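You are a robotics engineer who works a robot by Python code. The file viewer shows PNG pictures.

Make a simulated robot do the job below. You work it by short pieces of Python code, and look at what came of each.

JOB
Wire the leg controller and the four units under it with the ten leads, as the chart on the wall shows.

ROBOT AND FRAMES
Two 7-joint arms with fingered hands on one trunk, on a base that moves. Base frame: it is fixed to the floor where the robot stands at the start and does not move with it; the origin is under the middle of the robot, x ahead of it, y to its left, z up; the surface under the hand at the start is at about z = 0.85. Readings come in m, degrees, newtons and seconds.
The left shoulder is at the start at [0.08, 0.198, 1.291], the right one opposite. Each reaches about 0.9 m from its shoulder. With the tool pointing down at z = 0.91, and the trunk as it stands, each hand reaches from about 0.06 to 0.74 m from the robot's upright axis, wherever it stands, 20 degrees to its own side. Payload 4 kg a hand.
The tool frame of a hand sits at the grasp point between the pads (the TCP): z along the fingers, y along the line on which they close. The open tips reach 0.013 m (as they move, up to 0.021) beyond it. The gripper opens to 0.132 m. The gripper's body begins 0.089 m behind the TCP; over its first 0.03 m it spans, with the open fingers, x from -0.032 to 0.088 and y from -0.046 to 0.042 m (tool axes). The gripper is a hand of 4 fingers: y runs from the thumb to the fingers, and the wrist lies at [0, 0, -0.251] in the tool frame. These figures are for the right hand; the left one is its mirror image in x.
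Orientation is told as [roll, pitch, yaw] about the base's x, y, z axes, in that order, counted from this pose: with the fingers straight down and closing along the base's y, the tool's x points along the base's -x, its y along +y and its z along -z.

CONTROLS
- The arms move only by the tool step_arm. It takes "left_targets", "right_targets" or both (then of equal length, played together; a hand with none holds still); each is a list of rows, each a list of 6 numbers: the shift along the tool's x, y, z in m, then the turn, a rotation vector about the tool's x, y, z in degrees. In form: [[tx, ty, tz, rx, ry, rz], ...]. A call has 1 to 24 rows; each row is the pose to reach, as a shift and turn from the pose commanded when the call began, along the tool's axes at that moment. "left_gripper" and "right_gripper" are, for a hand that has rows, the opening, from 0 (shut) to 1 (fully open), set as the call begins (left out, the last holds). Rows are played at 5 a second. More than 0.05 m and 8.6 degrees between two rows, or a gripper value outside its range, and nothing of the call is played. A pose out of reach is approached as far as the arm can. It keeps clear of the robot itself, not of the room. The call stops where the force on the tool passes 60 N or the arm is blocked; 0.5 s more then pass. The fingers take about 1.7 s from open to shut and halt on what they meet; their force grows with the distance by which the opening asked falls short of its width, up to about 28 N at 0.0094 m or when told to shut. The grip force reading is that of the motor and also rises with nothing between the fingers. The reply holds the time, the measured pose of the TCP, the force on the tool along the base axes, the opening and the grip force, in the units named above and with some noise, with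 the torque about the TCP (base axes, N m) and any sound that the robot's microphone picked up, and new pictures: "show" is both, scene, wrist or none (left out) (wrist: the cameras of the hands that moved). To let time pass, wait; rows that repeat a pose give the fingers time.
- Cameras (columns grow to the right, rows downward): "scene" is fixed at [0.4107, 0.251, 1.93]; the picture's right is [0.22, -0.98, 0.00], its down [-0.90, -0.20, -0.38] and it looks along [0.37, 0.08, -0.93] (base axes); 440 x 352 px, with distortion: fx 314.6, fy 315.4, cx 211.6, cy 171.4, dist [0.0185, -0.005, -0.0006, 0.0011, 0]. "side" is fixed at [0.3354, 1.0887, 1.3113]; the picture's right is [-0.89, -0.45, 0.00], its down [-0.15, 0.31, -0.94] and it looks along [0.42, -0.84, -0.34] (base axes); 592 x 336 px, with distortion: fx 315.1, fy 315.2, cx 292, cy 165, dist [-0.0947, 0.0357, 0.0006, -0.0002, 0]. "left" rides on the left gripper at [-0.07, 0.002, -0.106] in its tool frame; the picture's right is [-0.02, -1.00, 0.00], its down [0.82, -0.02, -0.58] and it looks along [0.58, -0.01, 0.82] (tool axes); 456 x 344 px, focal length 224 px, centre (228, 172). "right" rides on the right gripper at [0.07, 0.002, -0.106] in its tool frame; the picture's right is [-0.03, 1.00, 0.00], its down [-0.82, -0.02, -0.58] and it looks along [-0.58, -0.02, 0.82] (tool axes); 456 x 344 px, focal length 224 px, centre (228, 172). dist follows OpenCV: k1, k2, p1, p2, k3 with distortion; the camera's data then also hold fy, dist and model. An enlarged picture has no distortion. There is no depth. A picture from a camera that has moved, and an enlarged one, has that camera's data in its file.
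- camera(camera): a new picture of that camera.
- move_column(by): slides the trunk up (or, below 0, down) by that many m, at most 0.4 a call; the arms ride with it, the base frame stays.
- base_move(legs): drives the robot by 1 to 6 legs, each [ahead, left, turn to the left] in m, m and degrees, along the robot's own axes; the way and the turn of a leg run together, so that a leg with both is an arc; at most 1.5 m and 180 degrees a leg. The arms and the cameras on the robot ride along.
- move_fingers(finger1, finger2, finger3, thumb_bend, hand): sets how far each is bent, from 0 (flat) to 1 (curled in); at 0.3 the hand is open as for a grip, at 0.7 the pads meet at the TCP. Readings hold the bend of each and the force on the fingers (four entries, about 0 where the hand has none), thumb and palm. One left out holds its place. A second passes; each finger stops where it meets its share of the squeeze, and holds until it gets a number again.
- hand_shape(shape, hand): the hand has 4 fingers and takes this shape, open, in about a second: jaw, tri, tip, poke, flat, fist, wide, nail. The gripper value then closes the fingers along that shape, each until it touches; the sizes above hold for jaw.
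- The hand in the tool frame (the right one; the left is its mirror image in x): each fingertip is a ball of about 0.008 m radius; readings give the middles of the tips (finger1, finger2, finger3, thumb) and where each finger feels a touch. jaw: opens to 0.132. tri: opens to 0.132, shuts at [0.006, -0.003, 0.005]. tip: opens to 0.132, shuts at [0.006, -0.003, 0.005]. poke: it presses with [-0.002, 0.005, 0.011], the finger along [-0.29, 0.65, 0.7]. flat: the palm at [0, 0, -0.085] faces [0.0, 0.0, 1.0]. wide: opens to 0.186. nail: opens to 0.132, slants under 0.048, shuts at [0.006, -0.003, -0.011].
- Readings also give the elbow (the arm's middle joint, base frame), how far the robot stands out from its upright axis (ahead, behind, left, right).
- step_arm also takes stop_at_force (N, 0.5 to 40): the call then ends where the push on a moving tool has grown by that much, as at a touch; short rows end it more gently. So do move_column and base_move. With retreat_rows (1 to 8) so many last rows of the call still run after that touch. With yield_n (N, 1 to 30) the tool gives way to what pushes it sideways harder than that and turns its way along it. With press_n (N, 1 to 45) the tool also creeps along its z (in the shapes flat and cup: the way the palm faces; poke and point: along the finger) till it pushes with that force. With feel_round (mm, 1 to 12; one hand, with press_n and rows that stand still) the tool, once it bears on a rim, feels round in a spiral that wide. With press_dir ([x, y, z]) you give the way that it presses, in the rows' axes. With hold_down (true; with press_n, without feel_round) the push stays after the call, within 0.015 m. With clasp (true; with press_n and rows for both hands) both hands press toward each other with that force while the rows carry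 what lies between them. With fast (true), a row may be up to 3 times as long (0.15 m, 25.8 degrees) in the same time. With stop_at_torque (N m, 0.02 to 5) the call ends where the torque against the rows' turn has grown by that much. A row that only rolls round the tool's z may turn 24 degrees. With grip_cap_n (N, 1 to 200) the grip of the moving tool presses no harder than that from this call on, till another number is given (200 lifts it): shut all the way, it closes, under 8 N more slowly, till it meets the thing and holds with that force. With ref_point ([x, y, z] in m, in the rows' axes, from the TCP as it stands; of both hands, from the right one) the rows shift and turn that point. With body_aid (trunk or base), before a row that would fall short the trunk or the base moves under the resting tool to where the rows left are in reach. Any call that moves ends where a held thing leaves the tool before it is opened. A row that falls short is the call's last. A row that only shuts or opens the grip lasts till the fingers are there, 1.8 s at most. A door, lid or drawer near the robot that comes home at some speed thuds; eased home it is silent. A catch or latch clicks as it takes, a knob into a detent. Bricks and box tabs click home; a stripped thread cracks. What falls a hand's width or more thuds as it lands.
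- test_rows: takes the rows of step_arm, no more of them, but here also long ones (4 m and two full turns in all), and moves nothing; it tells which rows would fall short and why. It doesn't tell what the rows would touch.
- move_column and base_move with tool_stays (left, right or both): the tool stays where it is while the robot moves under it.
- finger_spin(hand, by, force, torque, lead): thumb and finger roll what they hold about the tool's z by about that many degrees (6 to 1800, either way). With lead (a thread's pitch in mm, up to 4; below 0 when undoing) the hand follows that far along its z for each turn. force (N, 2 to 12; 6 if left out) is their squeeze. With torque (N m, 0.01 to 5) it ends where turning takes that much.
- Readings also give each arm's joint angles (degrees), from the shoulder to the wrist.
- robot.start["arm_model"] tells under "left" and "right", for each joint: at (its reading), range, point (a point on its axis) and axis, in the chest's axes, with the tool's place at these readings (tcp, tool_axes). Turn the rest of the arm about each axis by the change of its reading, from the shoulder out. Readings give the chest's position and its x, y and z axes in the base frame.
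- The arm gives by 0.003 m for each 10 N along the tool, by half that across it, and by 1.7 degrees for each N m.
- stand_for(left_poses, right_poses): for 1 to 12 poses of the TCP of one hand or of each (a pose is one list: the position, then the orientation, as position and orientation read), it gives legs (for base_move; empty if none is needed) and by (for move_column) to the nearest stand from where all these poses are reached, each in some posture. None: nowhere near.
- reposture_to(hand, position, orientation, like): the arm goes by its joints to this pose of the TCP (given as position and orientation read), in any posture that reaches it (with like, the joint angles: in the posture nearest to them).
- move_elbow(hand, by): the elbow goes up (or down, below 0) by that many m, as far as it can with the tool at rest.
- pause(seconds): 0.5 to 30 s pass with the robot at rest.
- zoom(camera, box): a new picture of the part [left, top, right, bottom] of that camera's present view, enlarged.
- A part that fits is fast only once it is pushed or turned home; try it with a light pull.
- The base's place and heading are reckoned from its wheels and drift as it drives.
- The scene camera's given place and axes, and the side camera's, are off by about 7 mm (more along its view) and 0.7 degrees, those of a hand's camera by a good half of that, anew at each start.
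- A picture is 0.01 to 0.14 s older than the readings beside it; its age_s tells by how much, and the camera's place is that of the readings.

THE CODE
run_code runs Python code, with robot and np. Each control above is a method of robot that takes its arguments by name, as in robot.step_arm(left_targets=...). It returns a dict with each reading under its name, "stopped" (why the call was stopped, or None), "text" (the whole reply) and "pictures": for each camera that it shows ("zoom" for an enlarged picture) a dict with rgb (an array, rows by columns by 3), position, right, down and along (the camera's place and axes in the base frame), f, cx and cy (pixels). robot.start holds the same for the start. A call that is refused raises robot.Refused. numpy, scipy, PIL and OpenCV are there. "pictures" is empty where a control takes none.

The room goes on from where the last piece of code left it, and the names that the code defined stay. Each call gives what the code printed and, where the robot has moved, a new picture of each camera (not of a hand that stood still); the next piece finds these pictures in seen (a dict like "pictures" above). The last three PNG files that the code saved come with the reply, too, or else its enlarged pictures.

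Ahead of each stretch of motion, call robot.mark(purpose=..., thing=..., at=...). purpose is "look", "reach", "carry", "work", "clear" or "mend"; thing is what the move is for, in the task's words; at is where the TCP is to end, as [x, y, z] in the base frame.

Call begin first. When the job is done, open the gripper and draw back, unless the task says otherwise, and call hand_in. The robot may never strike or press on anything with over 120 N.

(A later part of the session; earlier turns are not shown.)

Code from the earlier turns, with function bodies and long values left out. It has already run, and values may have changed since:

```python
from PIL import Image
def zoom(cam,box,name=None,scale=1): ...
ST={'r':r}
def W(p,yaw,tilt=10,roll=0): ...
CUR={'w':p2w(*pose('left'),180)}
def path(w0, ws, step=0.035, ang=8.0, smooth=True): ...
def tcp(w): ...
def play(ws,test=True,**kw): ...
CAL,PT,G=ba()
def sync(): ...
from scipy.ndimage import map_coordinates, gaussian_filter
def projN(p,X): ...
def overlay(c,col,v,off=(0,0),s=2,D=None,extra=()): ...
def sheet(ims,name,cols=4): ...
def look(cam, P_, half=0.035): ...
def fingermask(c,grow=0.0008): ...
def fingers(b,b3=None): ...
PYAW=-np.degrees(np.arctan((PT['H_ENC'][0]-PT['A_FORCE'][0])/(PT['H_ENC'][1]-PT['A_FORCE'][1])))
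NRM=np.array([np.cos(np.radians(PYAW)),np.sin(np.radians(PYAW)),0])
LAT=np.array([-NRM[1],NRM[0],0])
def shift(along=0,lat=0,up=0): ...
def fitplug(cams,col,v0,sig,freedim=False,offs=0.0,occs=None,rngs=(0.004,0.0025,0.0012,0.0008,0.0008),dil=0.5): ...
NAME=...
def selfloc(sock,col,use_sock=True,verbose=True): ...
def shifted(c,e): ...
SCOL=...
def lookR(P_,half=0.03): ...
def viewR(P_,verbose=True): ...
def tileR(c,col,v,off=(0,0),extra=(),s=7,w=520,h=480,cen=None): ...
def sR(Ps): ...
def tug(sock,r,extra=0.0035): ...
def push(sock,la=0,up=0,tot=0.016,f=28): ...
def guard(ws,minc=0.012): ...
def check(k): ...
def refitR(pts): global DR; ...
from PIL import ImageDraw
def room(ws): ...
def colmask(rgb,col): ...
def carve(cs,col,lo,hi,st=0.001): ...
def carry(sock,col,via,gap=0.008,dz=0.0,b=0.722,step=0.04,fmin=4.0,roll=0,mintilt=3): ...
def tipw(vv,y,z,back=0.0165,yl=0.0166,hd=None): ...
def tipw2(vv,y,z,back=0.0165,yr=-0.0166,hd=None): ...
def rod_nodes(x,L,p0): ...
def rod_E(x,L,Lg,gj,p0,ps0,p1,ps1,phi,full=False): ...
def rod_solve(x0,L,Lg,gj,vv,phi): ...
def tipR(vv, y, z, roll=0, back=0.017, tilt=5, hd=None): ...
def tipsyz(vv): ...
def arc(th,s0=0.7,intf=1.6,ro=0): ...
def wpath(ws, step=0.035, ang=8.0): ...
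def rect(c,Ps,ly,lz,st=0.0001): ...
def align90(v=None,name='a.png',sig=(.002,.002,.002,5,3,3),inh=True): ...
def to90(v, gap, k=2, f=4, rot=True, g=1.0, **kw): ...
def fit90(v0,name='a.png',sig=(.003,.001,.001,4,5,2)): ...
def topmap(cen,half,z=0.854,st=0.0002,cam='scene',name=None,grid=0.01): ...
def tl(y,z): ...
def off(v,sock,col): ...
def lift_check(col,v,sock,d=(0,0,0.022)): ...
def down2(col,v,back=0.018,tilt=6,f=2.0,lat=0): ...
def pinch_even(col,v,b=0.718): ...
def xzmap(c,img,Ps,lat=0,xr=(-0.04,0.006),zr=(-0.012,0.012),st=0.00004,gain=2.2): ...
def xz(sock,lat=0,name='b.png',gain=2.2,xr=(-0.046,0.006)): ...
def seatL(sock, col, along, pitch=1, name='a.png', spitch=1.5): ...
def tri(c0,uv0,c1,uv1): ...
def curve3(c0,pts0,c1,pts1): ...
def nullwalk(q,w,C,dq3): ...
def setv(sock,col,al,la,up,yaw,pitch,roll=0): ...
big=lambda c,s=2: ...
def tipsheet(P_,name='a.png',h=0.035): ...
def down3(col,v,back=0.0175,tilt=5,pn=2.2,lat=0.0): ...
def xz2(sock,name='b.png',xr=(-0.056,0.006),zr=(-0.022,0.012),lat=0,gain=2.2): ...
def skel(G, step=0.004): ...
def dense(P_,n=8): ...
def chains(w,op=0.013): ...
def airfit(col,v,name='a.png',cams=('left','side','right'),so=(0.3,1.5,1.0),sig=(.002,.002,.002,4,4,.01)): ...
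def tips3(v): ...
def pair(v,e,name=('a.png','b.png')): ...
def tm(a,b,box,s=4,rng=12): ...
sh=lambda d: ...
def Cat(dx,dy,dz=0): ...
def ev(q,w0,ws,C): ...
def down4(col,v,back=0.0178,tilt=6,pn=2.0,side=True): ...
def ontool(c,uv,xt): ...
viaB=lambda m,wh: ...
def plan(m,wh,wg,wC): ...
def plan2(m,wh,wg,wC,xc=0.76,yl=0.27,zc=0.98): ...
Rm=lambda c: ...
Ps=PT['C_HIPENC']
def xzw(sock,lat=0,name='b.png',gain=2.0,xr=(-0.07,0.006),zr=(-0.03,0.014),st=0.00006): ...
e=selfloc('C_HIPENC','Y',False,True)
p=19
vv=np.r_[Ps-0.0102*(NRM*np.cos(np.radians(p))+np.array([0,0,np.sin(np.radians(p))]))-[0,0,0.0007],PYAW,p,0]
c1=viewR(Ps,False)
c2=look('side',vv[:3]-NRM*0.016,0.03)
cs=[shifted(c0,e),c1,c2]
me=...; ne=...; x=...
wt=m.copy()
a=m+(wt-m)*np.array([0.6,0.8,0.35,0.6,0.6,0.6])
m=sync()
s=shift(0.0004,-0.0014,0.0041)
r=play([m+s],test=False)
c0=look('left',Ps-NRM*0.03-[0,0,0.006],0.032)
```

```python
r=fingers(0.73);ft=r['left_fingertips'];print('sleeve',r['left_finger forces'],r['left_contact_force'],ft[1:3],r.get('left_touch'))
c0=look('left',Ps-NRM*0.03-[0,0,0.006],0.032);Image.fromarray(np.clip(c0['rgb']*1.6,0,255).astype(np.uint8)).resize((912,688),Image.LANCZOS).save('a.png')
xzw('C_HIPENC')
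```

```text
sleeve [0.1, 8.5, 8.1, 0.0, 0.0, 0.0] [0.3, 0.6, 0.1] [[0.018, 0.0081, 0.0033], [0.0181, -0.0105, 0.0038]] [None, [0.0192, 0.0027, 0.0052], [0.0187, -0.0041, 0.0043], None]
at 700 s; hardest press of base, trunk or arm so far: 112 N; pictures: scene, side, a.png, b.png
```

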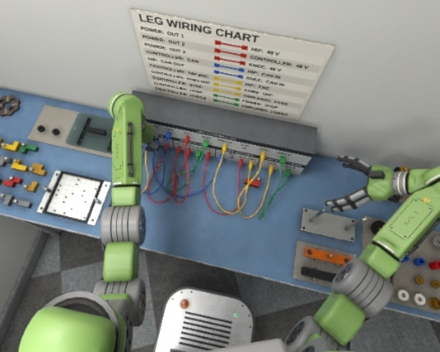

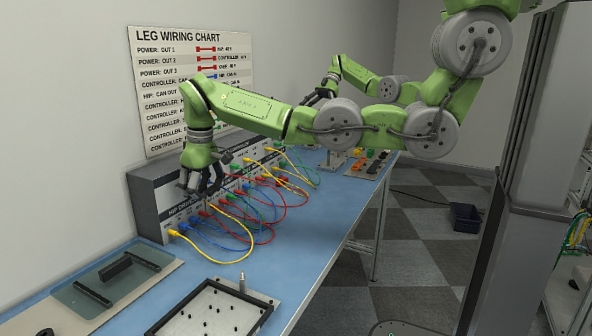

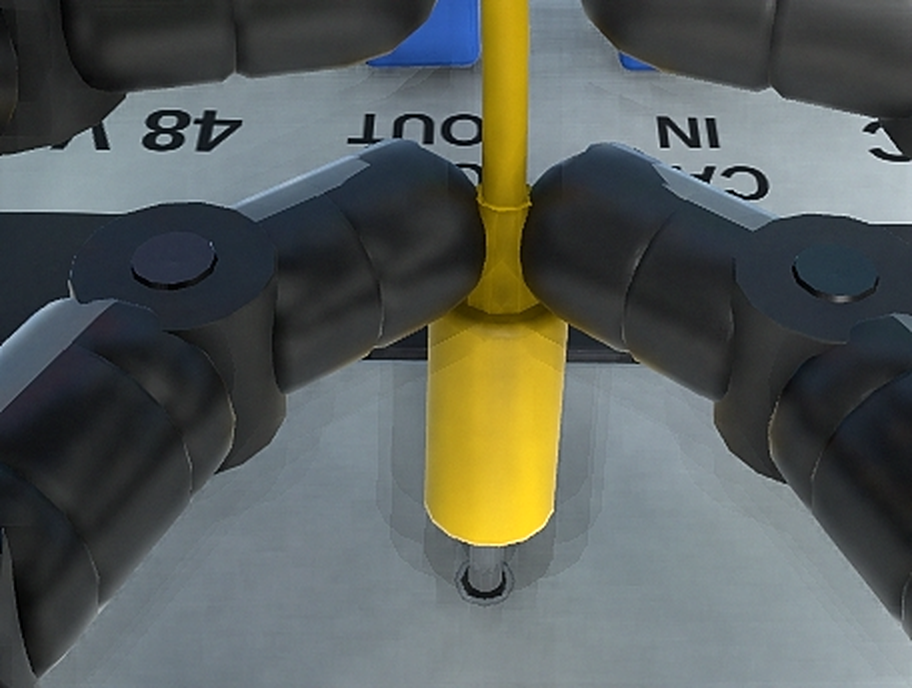

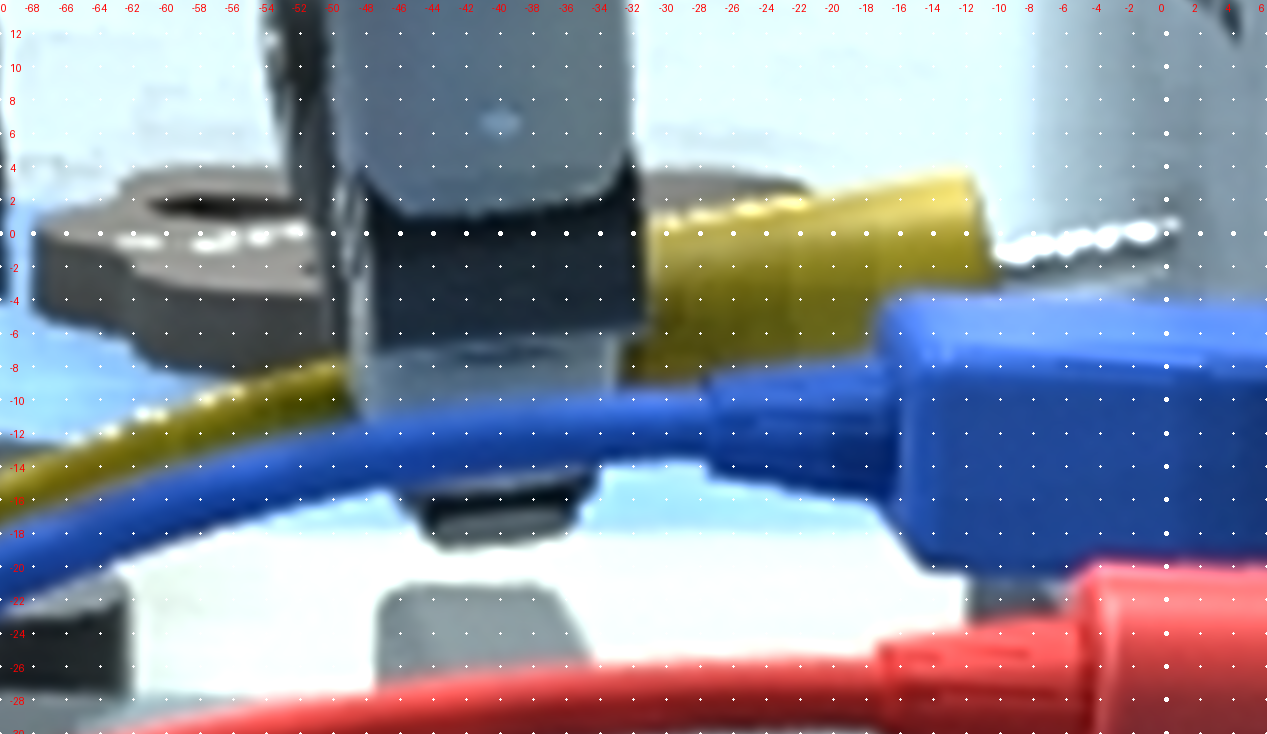

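```python
m=sync();robot.mark(purpose='work',thing='press plug home in '+NAME['C_HIPENC'],at=tcp(m+shift(0.011,-0.001,0.007)))
r=play([m+shift(0.0014,-0.0005,0.0032),m+shift(0.003,-0.001,0.0058),m+shift(0.0045,-0.001,0.0063)],test=False,stop_at_force=6);print(r['left_contact_force'],r['left_finger forces'][1:3],((CUR['m']-m)[:3]*1e3).round(1),r.get('left_touch'))
c0=look('left',Ps-NRM*0.026,0.032);Image.fromarray(np.clip(c0['rgb']*1.6,0,255).astype(np.uint8)).resize((912,688),Image.LANCZOS).save('a.png')
xz('C_HIPENC',lat=0,xr=(-0.062,0.006))
```

```text
STOPPED stopped in row 3 (left hand): the force on the tool changed by as much as was asked; the commanded pose now lies on the row's line, as far along as the tool got
[1.3, 0.4, 0.3] [8.9, 9.2] [ 3.7 -1.5  3.6] [None, [0.0187, 0.0025, 0.004], [0.0192, -0.0044, 0.0056], None]
right view: shift px [5.1 0.1] n 2358 corr 0.69
at 702 s; hardest press of base, trunk or arm so far: 112 N; pictures: scene, left, side, a.png, b.png
```

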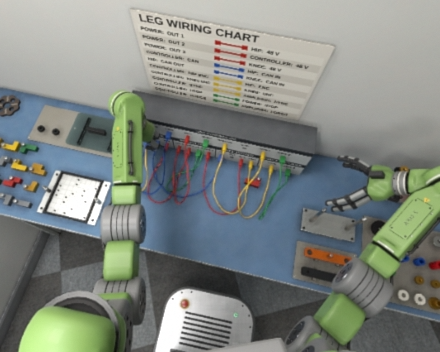

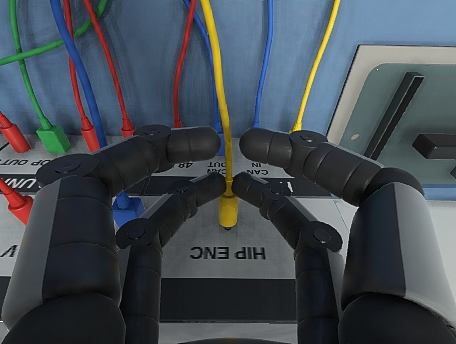

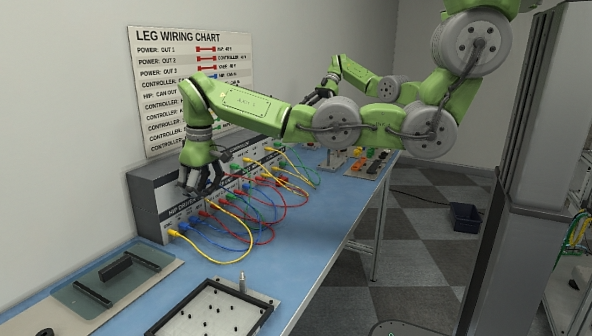

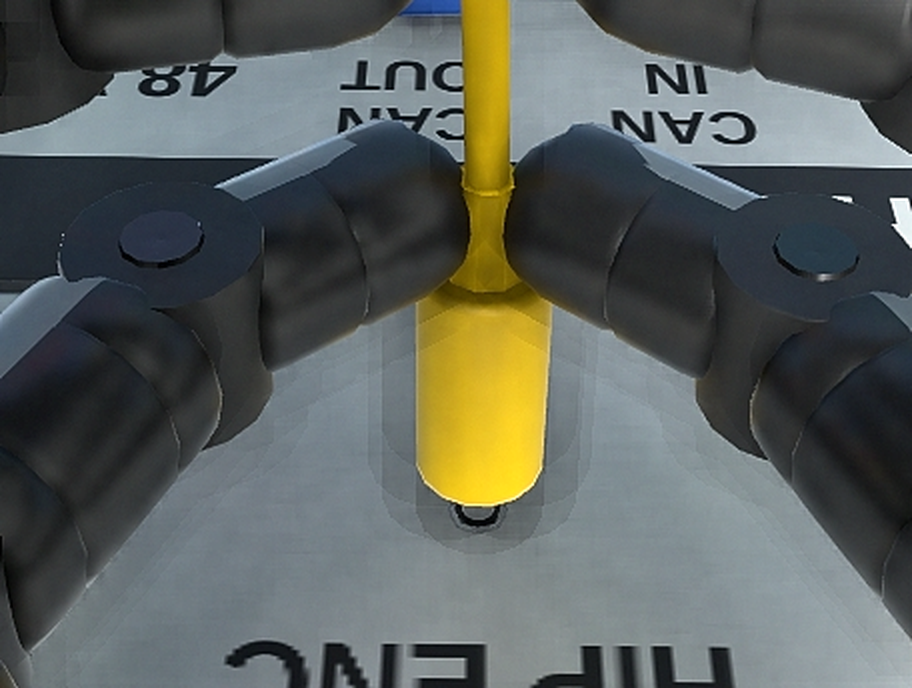

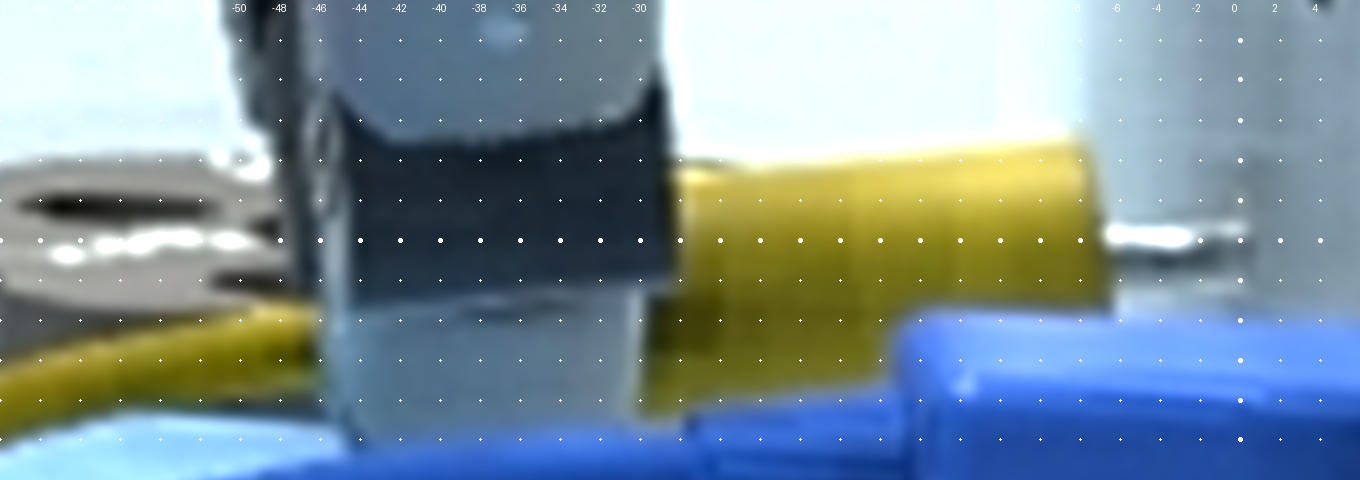

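```python
r=push('C_HIPENC',0.0,0.0033,0.0069+0.001+0.009,28)
if 'snap' in r['text']: r=tug('C_HIPENC',r,0.004)
c0=look('left',Ps-NRM*0.016,0.03);Image.fromarray(np.clip(c0['rgb']*1.6,0,255).astype(np.uint8)).resize((912,688),Image.LANCZOS).save('a.png')
xz('C_HIPENC',lat=0,xr=(-0.056,0.006))
```

```text
t 703.0 stopped: None
   contact_force [-13.5, -0.6, -2.1]
   finger forces [0.0, 12.3, 11.1, 0.0, 0.1, 0.1]
   fingertips [[-0.0182, 0.0126, -0.0106], [0.0174, 0.0089, 0.0045], [0.0181, -0.0105, 0.0038], [-0.0181, -0.012, -0.0109]]
  >> heard: snap
  >> hardest press of base, trunk or arm so far: 112 N
  >> stops so far: 1
moved [8.3 1.  5.3] asked [16.9 -0.3  5.8]
pull [4.7, 0.5, -3.0] [7.1, 8.4] []
right view: shift px [8.7 1.6] n 2281 corr 0.51
at 704 s; hardest press of base, trunk or arm so far: 112 N; pictures: scene, left, side, a.png, b.png
```

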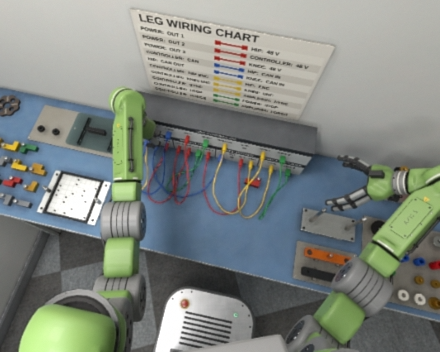

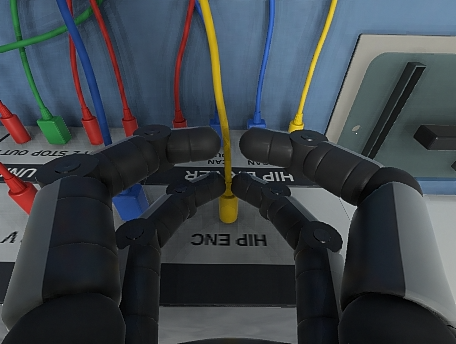

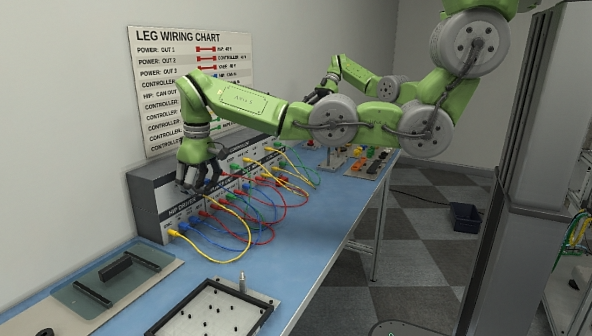

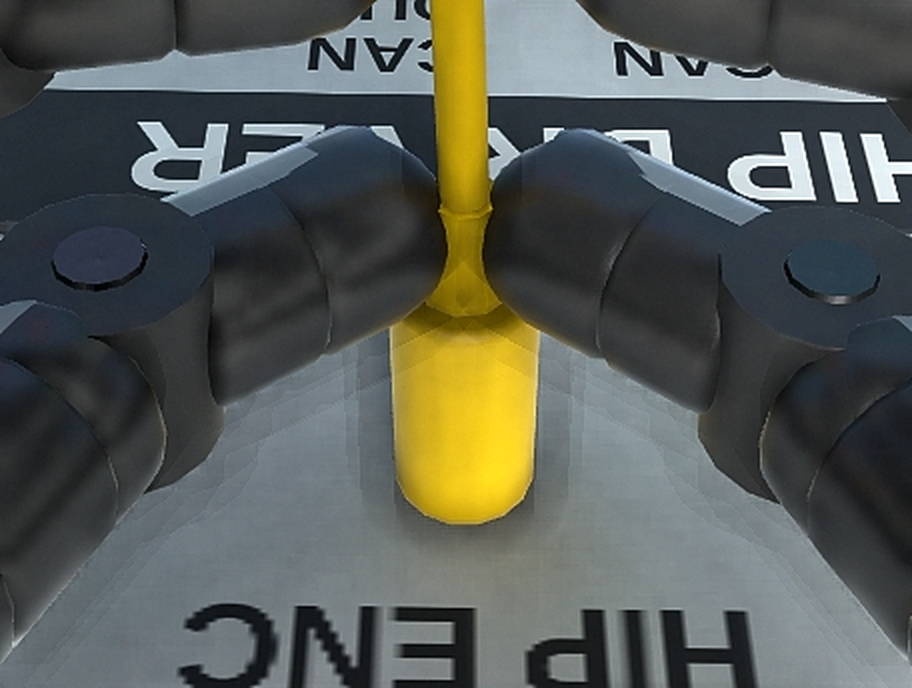

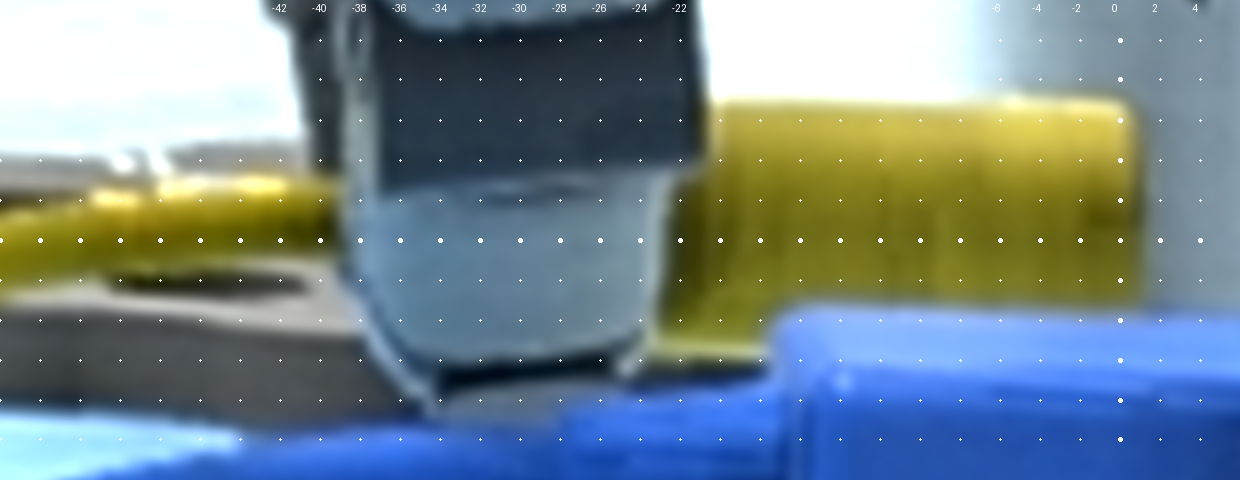

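```python
keys=['C_HIPENC','C_CAN','C_48','C_STOP','C_KNEEENC','C_SYNC','C_FORCE','H_ENC','H_IN','H_OUT','H_48','P_1','P_2','P_STOP','P_3','K_IN','K_48','K_ENC','A_SYNC','A_FORCE']
T=[]
for k in keys:
    try:
        t=check(k);d=ImageDraw.Draw(t);d.text((6,6),k,fill='white');T.append(t)
    except Exception as ex: print(k,'fail',ex);T.append(Image.new('RGB',(480,320)))
def grid(T,nc,name):
    w,h=T[0].size;nr=int(np.ceil(len(T)/nc));im=Image.new('RGB',(w*nc,h*nr))
    for i,t in enumerate(T): im.paste(t,((i%nc)*w,(i//nc)*h))
    im.save(name)
grid(T[:12],4,'a.png');grid(T[12:],4,'b.png')
```

```text
right view: shift px [8.7 1.6] n 2281 corr 0.51
C_HIPENC along 0.1 up 0.3 [-1.   0.4  0. ] [47] 0.15
C_CAN along -0.5 up 1.2 [-0.6 -0.5  0.3] [96] 0.37
C_48 along 0.0 up 0.0 [-0.9 -2.7 -0. ] [100] 0.31
C_STOP along -0.7 up 0.0 [-0.7  0.3  3. ] [101] 0.35
C_KNEEENC along 0.1 up 0.1 [-0.9  0.3 -0. ] [100] 0.19
right view: shift px [14.4  8.9] n 3009 corr 0.5
C_SYNC along -0.6 up 1.0 [-1.1 -0.3 -0. ] [100] 0.23
right view: shift px [16.6 11.8] n 3007 corr 0.48
C_FORCE along -1.4 up 1.4 [-0.9  0.5 -0.4] [97] 0.23
H_ENC along -0.2 up -0.3 [-0.9 -3.9 -0. ] [65] 0.23
right view: shift px [9.3 3.6] n 1783 corr 0.58
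H_IN along 0.4 up 0.1 [-0.9  0.1 -0. ] [11] 0.13
H_OUT along -0.8 up -0.5 [-0.9 -9.5 -0.4] [37] 0.41
H_48 along -0.4 up 0.0 [-0.9  1.1  0. ] [90] 0.19
right view: shift px [9.4 3.9] n 2599 corr 0.68
P_1 along -0.5 up -0.1 [-1.   1.6  0. ] [63] 0.13
P_2 along -0.3 up 2.4 [-1.   1.9 -0. ] [49] 0.12
P_STOP along -0.5 up 0.6 [-0.4  1.4  1.2] [89] 0.25
P_3 along -0.4 up -0.2 [-0.8  2.2 -0. ] [99] 0.26
K_IN along -0.3 up 0.3 [-0.8 -0.5  0.7] [68] 0.24
K_48 along 0.2 up -0.1 [-0.9 -0.3  0. ] [100] 0.21
K_ENC along 0.2 up -0.1 [-0.9  0.1  0. ] [99] 0.17
right view: shift px [16.3 13.7] n 3028 corr 0.33
A_SYNC along -0.3 up 1.2 [-1.2 -0.7  0. ] [99] 0.23
right view: shift px [ 4.4 -6.5] n 2439 corr 0.38
A_FORCE along -1.9 up 3.0 [-1.2 -0.9  1.9] [19] 0.63
at 704 s; hardest press of base, trunk or arm so far: 112 N; pictures: a.png, b.png
```

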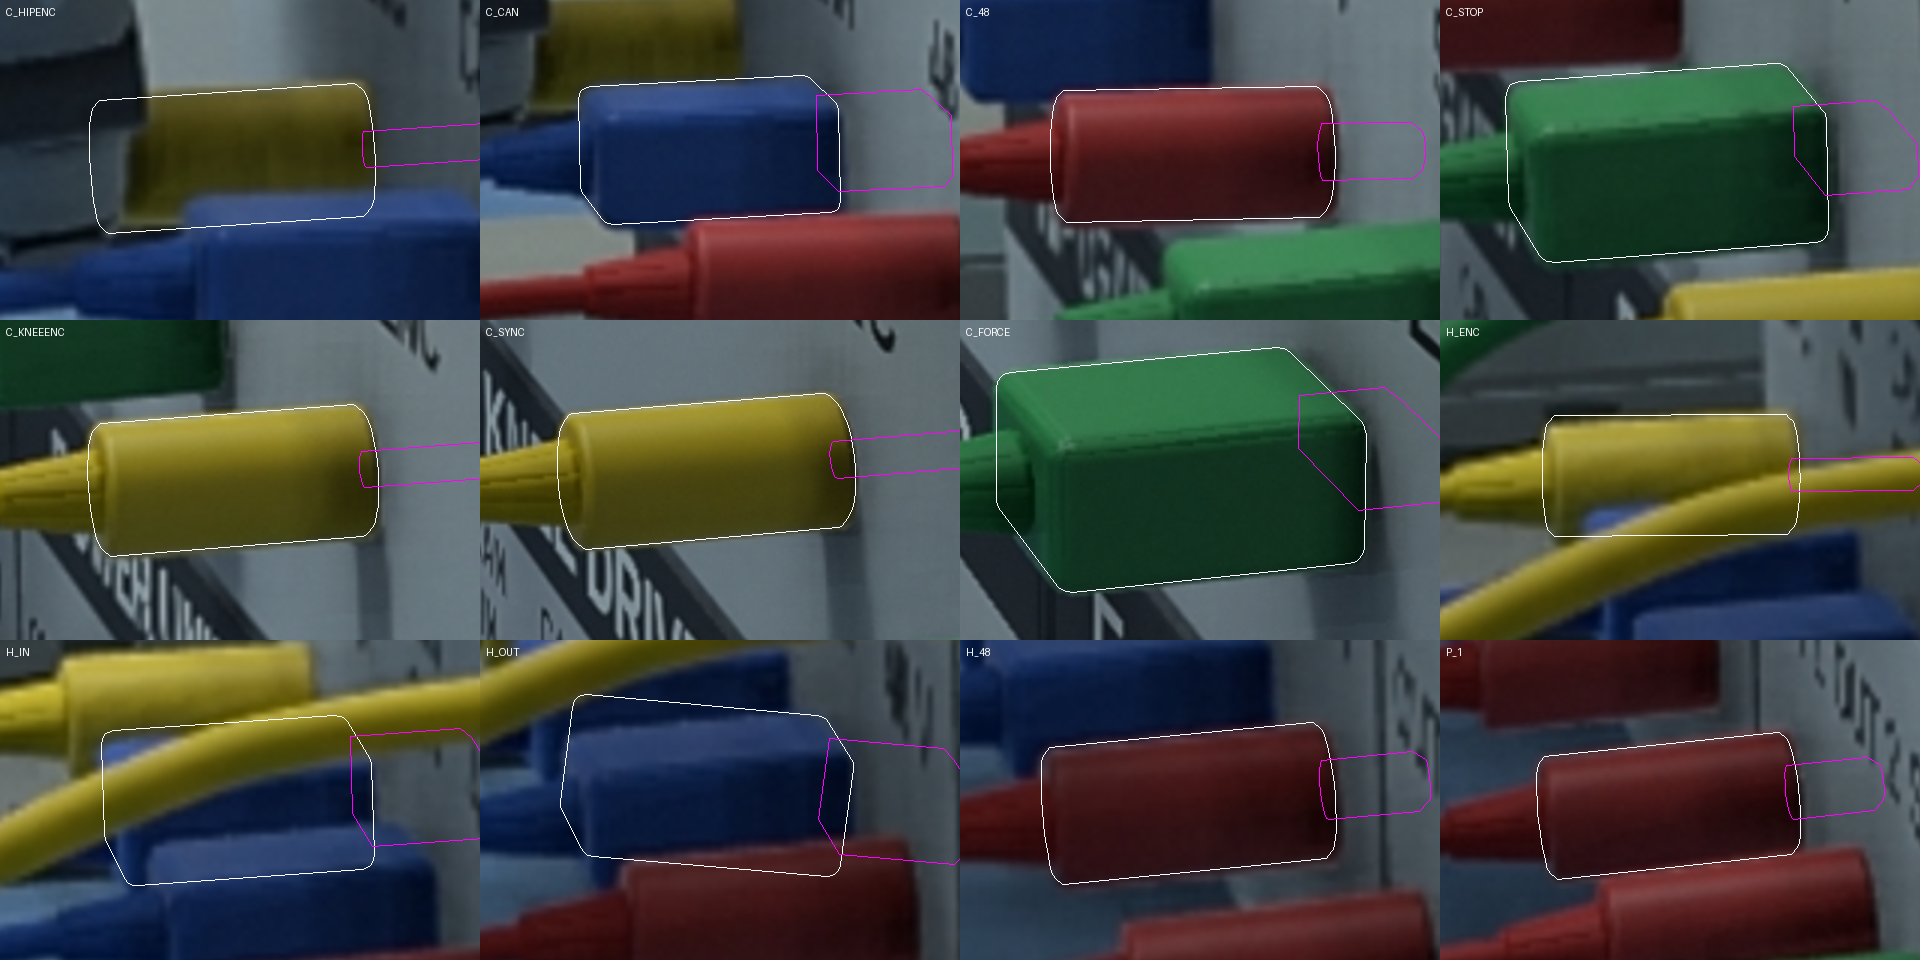

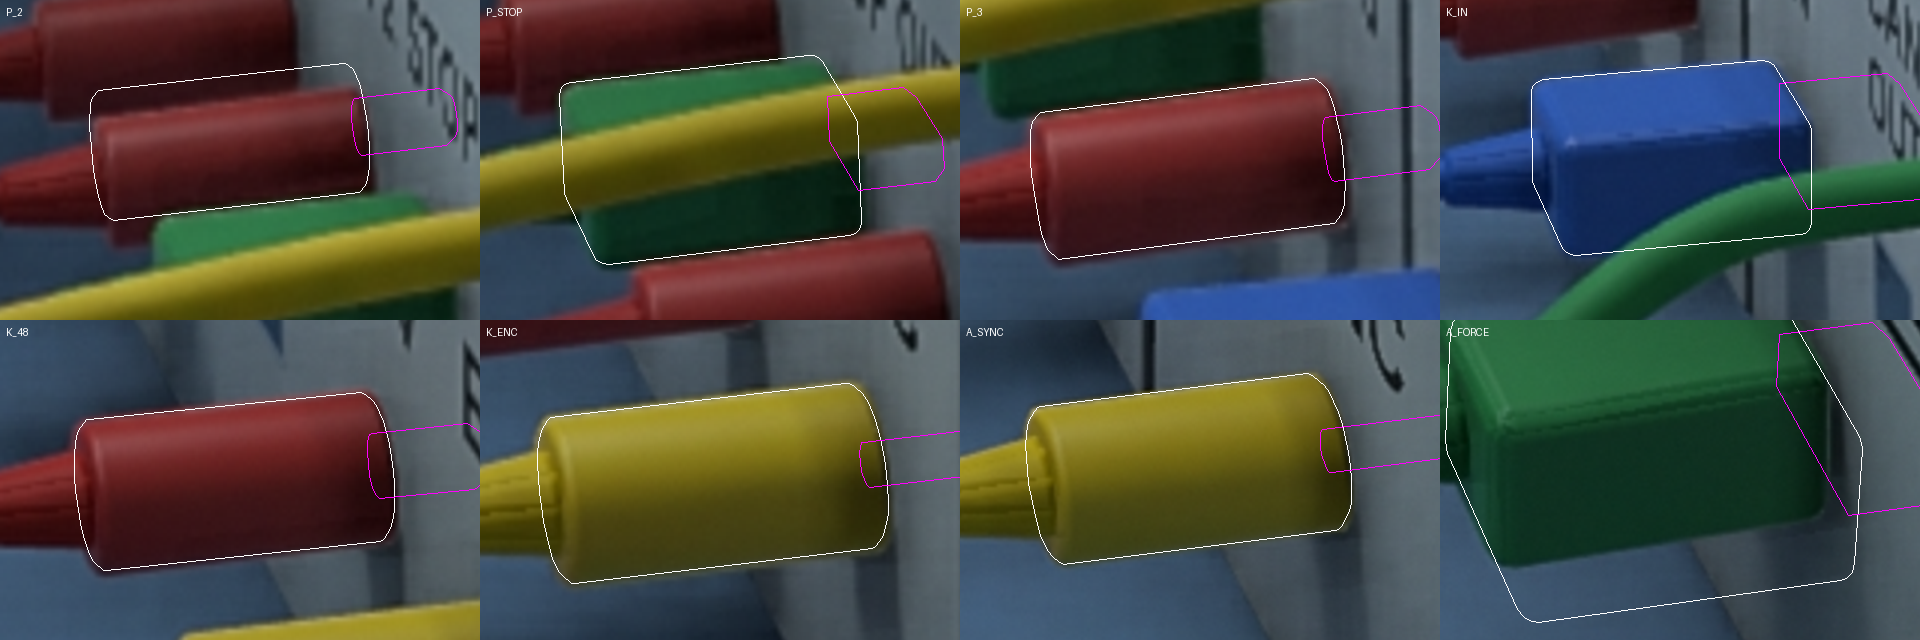

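```python
refitR([PT[k] for k in('C_48','P_3','K_48','C_KNEEENC')])
refitR([PT[k] for k in('A_SYNC','C_48','H_IN','C_SYNC')])
T=[]
for k in ['C_SYNC','C_FORCE','A_SYNC','A_FORCE','P_2','H_OUT','C_STOP','C_HIPENC']:
    t=check(k);d=ImageDraw.Draw(t);d.text((6,6),k,fill='white');T.append(t)
grid(T,4,'a.png')
T=[]
for k in ['C_FORCE','A_FORCE','P_2','H_OUT']:
    c=viewR(PT[k],True);t=tileR(c,SCOL[k],np.r_[PT[k],PYAW,0,0],s=sR(PT[k])*0.75 if False else max(1,int(sR(PT[k])*0.75)),w=480,h=400,cen=PT[k]-NRM*0.01);T.append(t)
grid(T,4,'b.png')
```

```text
right view: shift px [-0.1 -0.2] n 3008 corr 0.82
right view: shift px [0.4 0.6] n 3003 corr 0.87
right view: shift px [0.8 1.3] n 3008 corr 0.88
right view: shift px [0.6 0.6] n 3013 corr 0.87
[-0.0168  0.0656  0.008  -0.0005  0.0129  0.0157] [0.0004 0.0004 0.0003 0.0006 0.0008 0.0004]
right view: shift px [0.2 0.5] n 3025 corr 0.89
right view: shift px [0. 0.] n 2973 corr 0.81
right view: shift px [-0.1 -0.3] n 1683 corr 0.88
right view: shift px [-0.2 -0.2] n 3045 corr 0.88
[-0.0169  0.0655  0.0079 -0.0006  0.0118  0.0157] [0.0002 0.0004 0.0002 0.0005 0.0008 0.0001]
C_SYNC along 0.4 up 0.1 [-1. -0. -0.] [100] 0.19
C_FORCE along 0.0 up 0.1 [-0.8 -0.   0.2] [99] 0.24
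A_SYNC along 0.3 up -0.1 [-1.  -0.4  0. ] [99] 0.2
A_FORCE along 0.0 up -0.3 [-1.1  0.1  0.7] [98] 0.26
P_2 along -0.4 up 2.4 [-1.   1.8 -0. ] [50] 0.15
H_OUT along -0.8 up -0.4 [-0.9 -8.8  0.3] [36] 0.39
C_STOP along -0.8 up -0.0 [-0.6 -0.5  3.8] [99] 0.49
right view: shift px [-0.1 -0.3] n 2161 corr 0.7
C_HIPENC along 0.2 up 0.2 [-0.9  0.5  0. ] [46] 0.14
right view: shift px [-0.  -0.2] n 3005 corr 0.89
right view: shift px [0.1 0.2] n 2423 corr 0.9
right view: shift px [0.1 0. ] n 3029 corr 0.88
right view: shift px [-0.1 -0.4] n 1933 corr 0.89
at 704 s; hardest press of base, trunk or arm so far: 112 N; pictures: a.png, b.png
```

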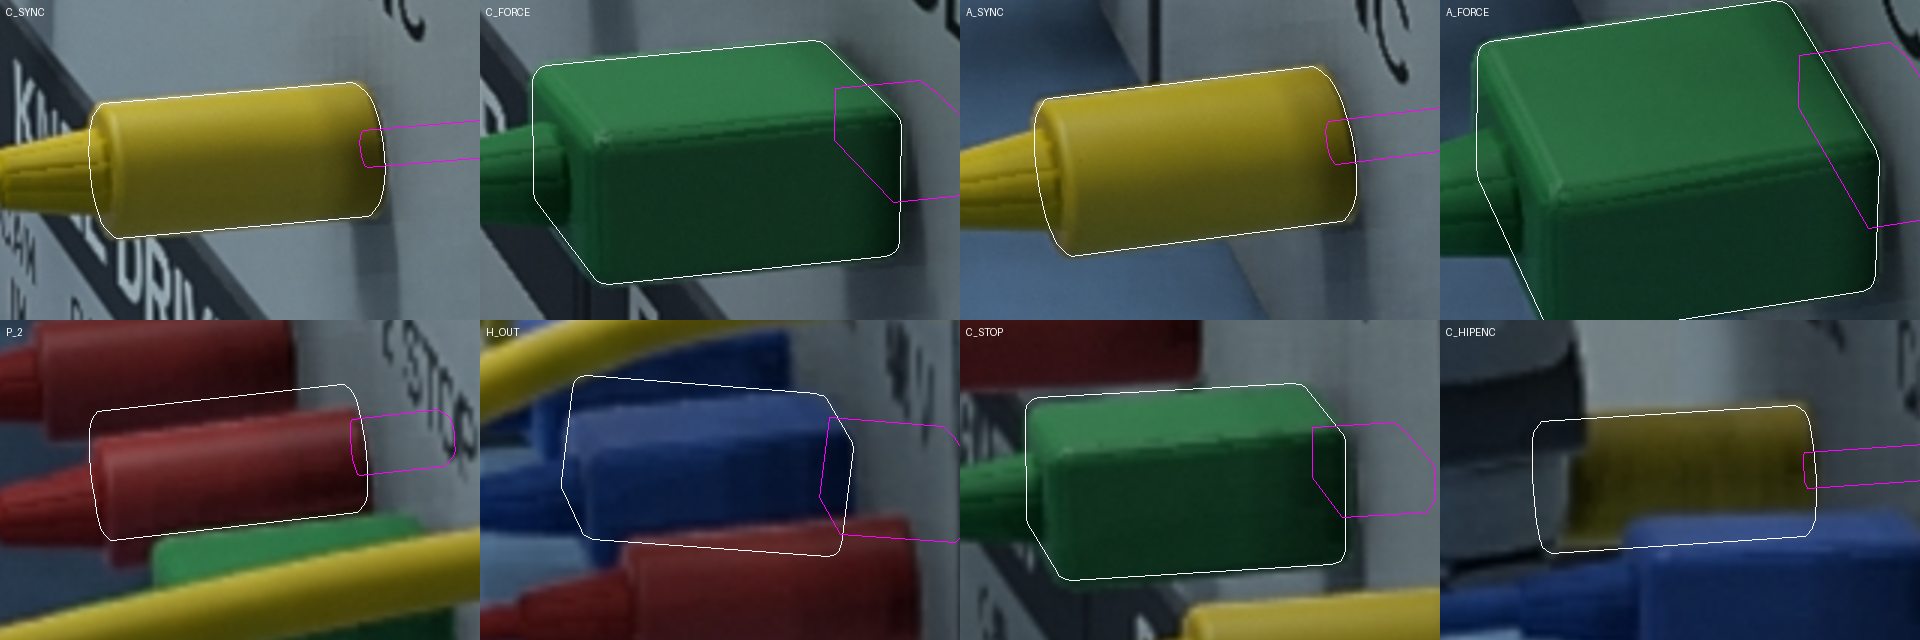

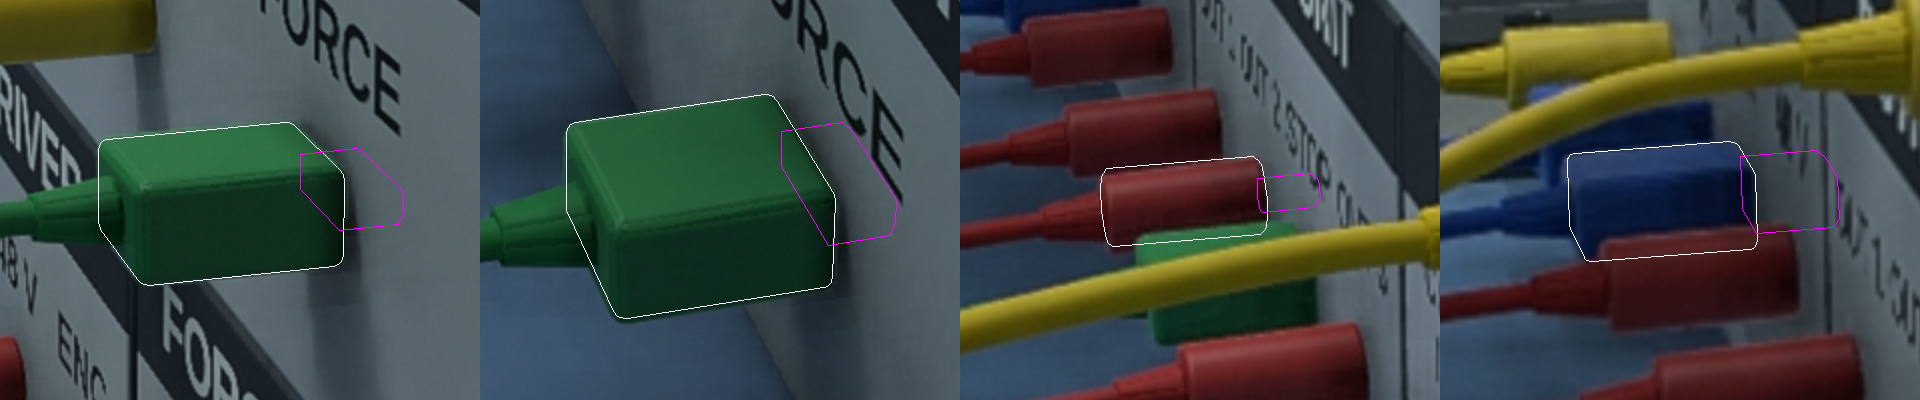

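```python
wE=W([0.775,0.565,1.09],PYAW,6)
robot.mark(purpose='clear',thing='yellow plug in '+NAME['C_HIPENC'],at=tcp(wE))
r=fingers(0.64);m=sync()
P=path(m,[m+np.r_[-0.008,0,0.03,0,0,0],W([0.835,0.558,1.04],PYAW,6)],step=0.04);P2=path(P[-1],[wE],step=0.03);guard(P+P2)
r=play(P);print(r['stopped'],r['left_contact_force'])
if not r['stopped']:
    r=play(P2,left_gripper=1.0);print(r['text'])
```

```text
column room min 109 mm at row 6/6, end q [  19.    1.   95.   27.   72. -159.  -40.] max err 0.0
None [0.0, 0.1, -0.2]
clock: 707.0
left_position: [0.7555, 0.5703, 1.0931]
left_orientation: [0.2, 6.4, 179.1]
left_contact_force: [0.2, 0.0, -0.3]
left_ft_torque: [0.0, 0.0, 0.01]
left_opening: 0.1187
left_finger_force: 0.1
left_shape: nail
left_bend: [0.31, 0.31, 0.31, 0.34]
left_finger forces: [0.1, 0.0, 0.0, 0.0, 0.0, 0.1]
left_fingertips: [[-0.0179, 0.073, 0.0046], [0.0183, 0.0725, 0.0055], [0.0173, -0.0718, 0.0052], [-0.0181, -0.0709, 0.0044]]
left_joint angles: [19.3, -0.2, 96.7, 25.5, 70.2, -156.5, -42.4]
left_elbow: [0.4656, 0.4724, 1.2121]
right_position: [0.8022, -0.0605, 1.0727]
right_orientation: [0.3, -44.8, 80.3]
right_contact_force: [-0.4, 0.6, 0.0]
right_ft_torque: [0.0, -0.01, 0.05]
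right_opening: 0.1319
right_finger_force: 0.0
right_shape: jaw
right_bend: [0.3, 0.3, 0.3, 0.3]
right_finger forces: [0.1, 0.0, 0.0, 0.0, 0.0, 0.1]
right_fingertips: [[0.0175, 0.0742, 0.0049], [-0.0178, 0.0743, 0.005], [-0.0172, -0.0743, 0.0049], [0.0188, -0.0741, 0.0044]]
right_joint angles: [30.9, 17.0, 66.1, 27.0, 153.2, 165.2, -74.8]
right_elbow: [0.509, -0.0888, 1.1833]
left joints allow a turn about the tool's z of: [130.0, -210.0]
trunk travel left (down, up): [-0.736, 0.104]
robot x, y, heading: [0.2357, 0.2236, 0.8]
stands out: [0.647, 0.275, 0.423, 0.528]
chest position: [0.2397, 0.2185, 1.326]
chest axes: [[0.9998, 0.0178, -0.0029], [-0.0178, 0.9998, 0.0002], [0.0029, -0.0002, 1.0]]
hardest press of base, trunk or arm so far: 112 N
stops so far: 1
at 707 s; hardest press of base, trunk or arm so far: 112 N; pictures: scene, left, side
```

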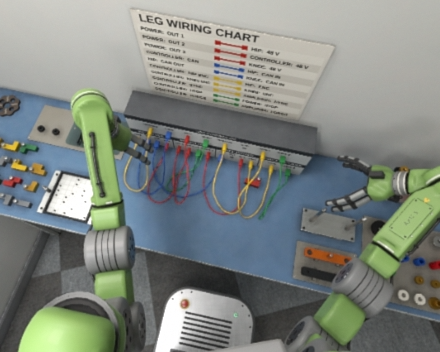

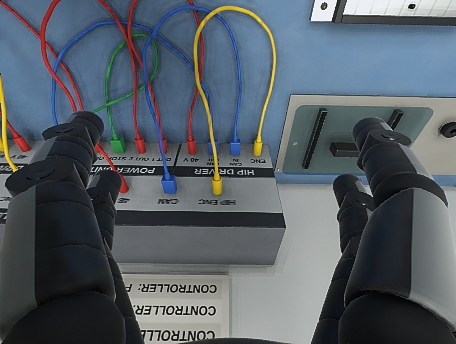

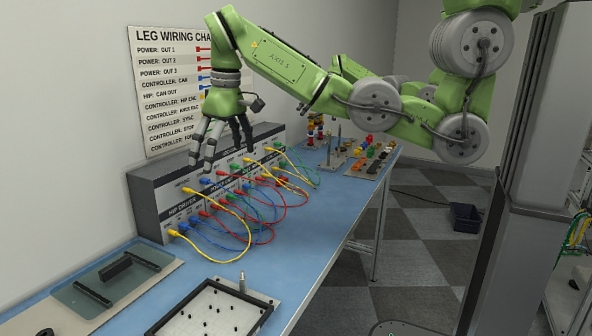

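```python
def zz(cam,box,s=2): 
    p=zoom(cam,box);im=Image.fromarray(p['rgb']);return im.resize((im.width*s,im.height*s),Image.LANCZOS)
sheet([zz('scene',[120,0,345,140]),zz('scene',[115,115,215,215]),zz('scene',[200,125,305,230])],'a.png')
T=[]
for k in ['C_HIPENC','H_ENC','C_STOP','C_CAN']:
    c=viewR(PT[k],False);T.append(tileR(c,SCOL[k],np.r_[PT[k],PYAW,0,0],s=sR(PT[k]),w=480,h=320,cen=PT[k]-NRM*0.012));check(k)
grid(T,4,'b.png')
sheet([zz('left',[60,0,300,230]).rotate(180),zz('side',[150,130,335,275])],'c.png')
```

```text
C_HIPENC along 0.1 up 0.2 [-1.   0.8  0. ] [67] 0.21
H_ENC along -0.4 up -0.1 [-0.9 -4.  -0. ] [62] 0.21
C_STOP along -0.8 up 0.0 [-0.8  1.   2. ] [102] 0.21
C_CAN along -0.6 up 1.1 [-0.7 -0.8  0.8] [99] 0.4
at 707 s; hardest press of base, trunk or arm so far: 112 N; pictures: b.png
```

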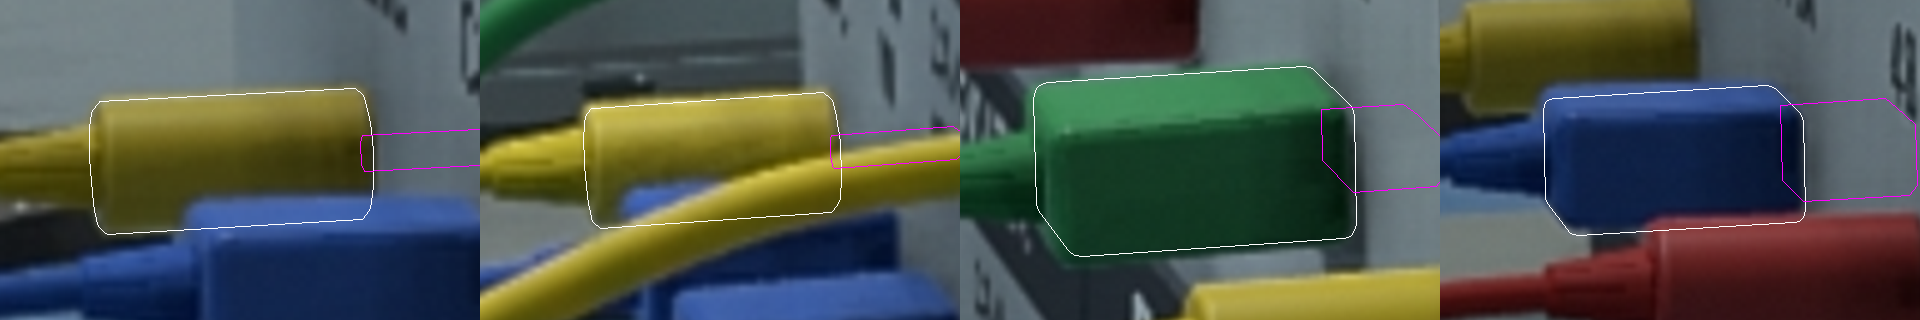

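```python
zz('scene',[120,0,345,140]).save('a.png')
i1,i2=zz('scene',[115,118,225,215]),zz('scene',[195,125,305,228]);im=Image.new('RGB',(i1.width+i2.width,max(i1.height,i2.height)));im.paste(i1,(0,0));im.paste(i2,(i1.width,0));im.save('b.png')
i1,i2=zz('left',[30,0,300,230]).rotate(180),zz('side',[150,130,335,275]);im=Image.new('RGB',(i1.width+i2.width,max(i1.height,i2.height)));im.paste(i1,(0,0));im.paste(i2,(i1.width,0));im.save('c.png')
```

```text
at 707 s; hardest press of base, trunk or arm so far: 112 N; pictures: a.png, b.png
```

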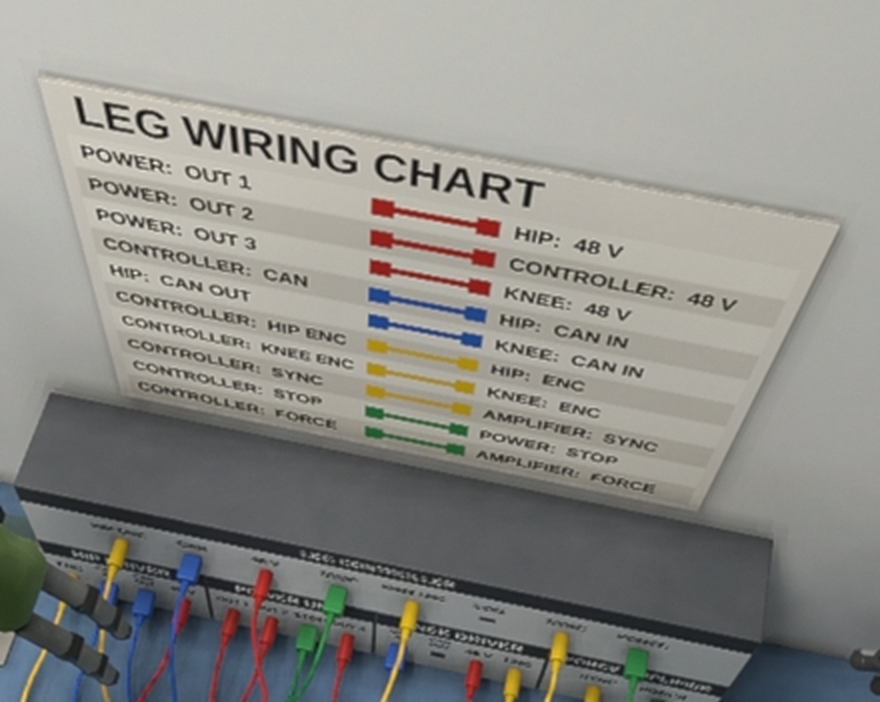

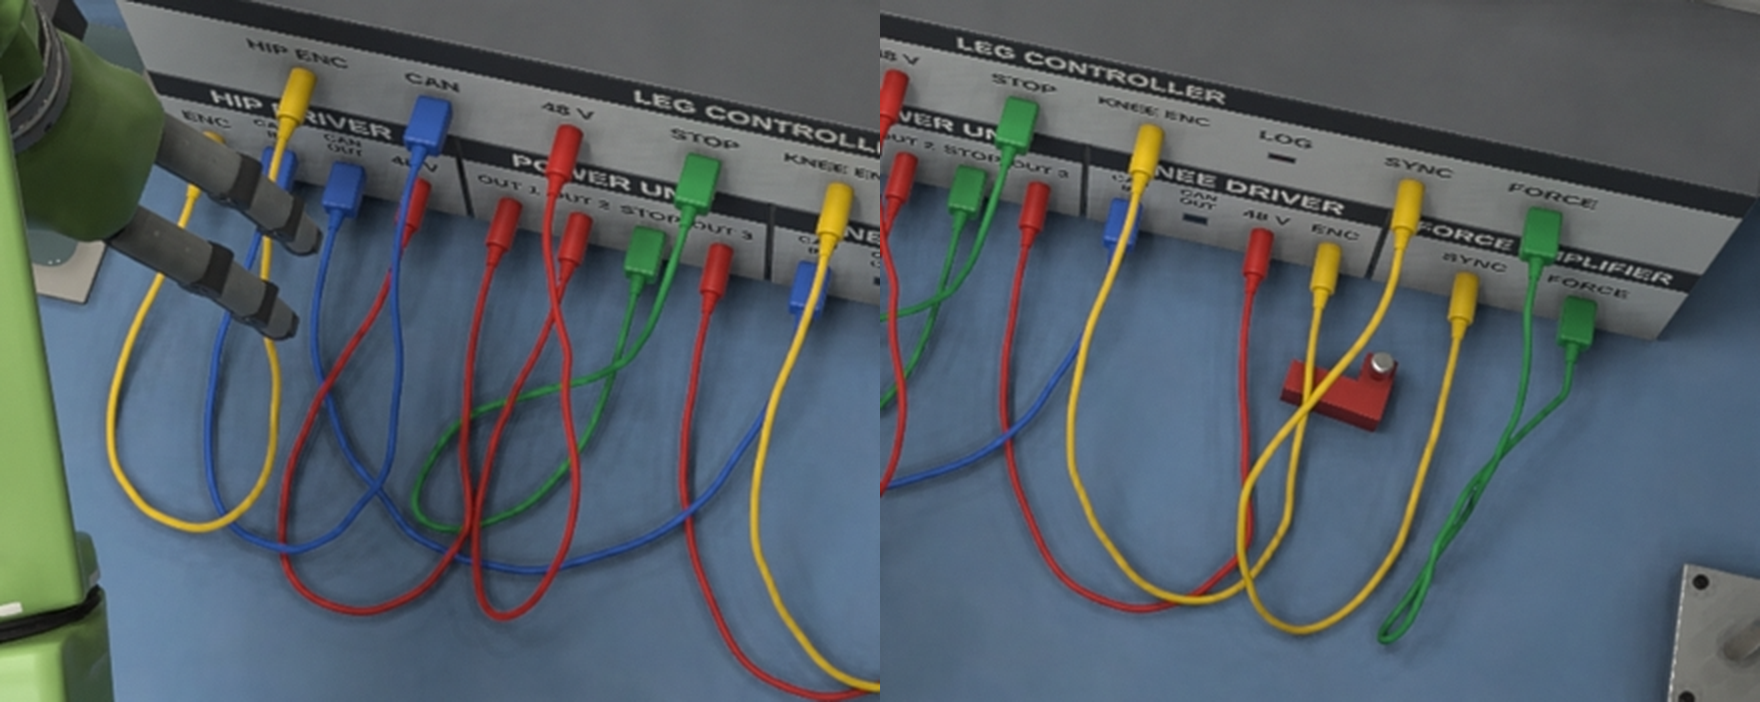

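```python
Pq=np.array([0.745,0.44,0.857])
ims=[Image.fromarray(c['rgb']) for c in (look('scene',Pq,0.06),look('side',Pq,0.06),look('left',Pq,0.06))]
ims=[i.resize((int(i.width*1.4),int(i.height*1.4)),Image.LANCZOS) for i in ims]
im=Image.new('RGB',(sum(i.width for i in ims),max(i.height for i in ims)));x_=0
for i in ims: im.paste(i,(x_,0));x_+=i.width
im.save('a.png')
```

```text
at 707 s; hardest press of base, trunk or arm so far: 112 N; pictures: none, as the robot has not moved
```

```python
print(im.size)
for k,i in enumerate(ims): i.save('red%d.png'%k)
```

```text
(2082, 491)
at 707 s; hardest press of base, trunk or arm so far: 112 N; pictures: red0.png, red1.png, red2.png
```

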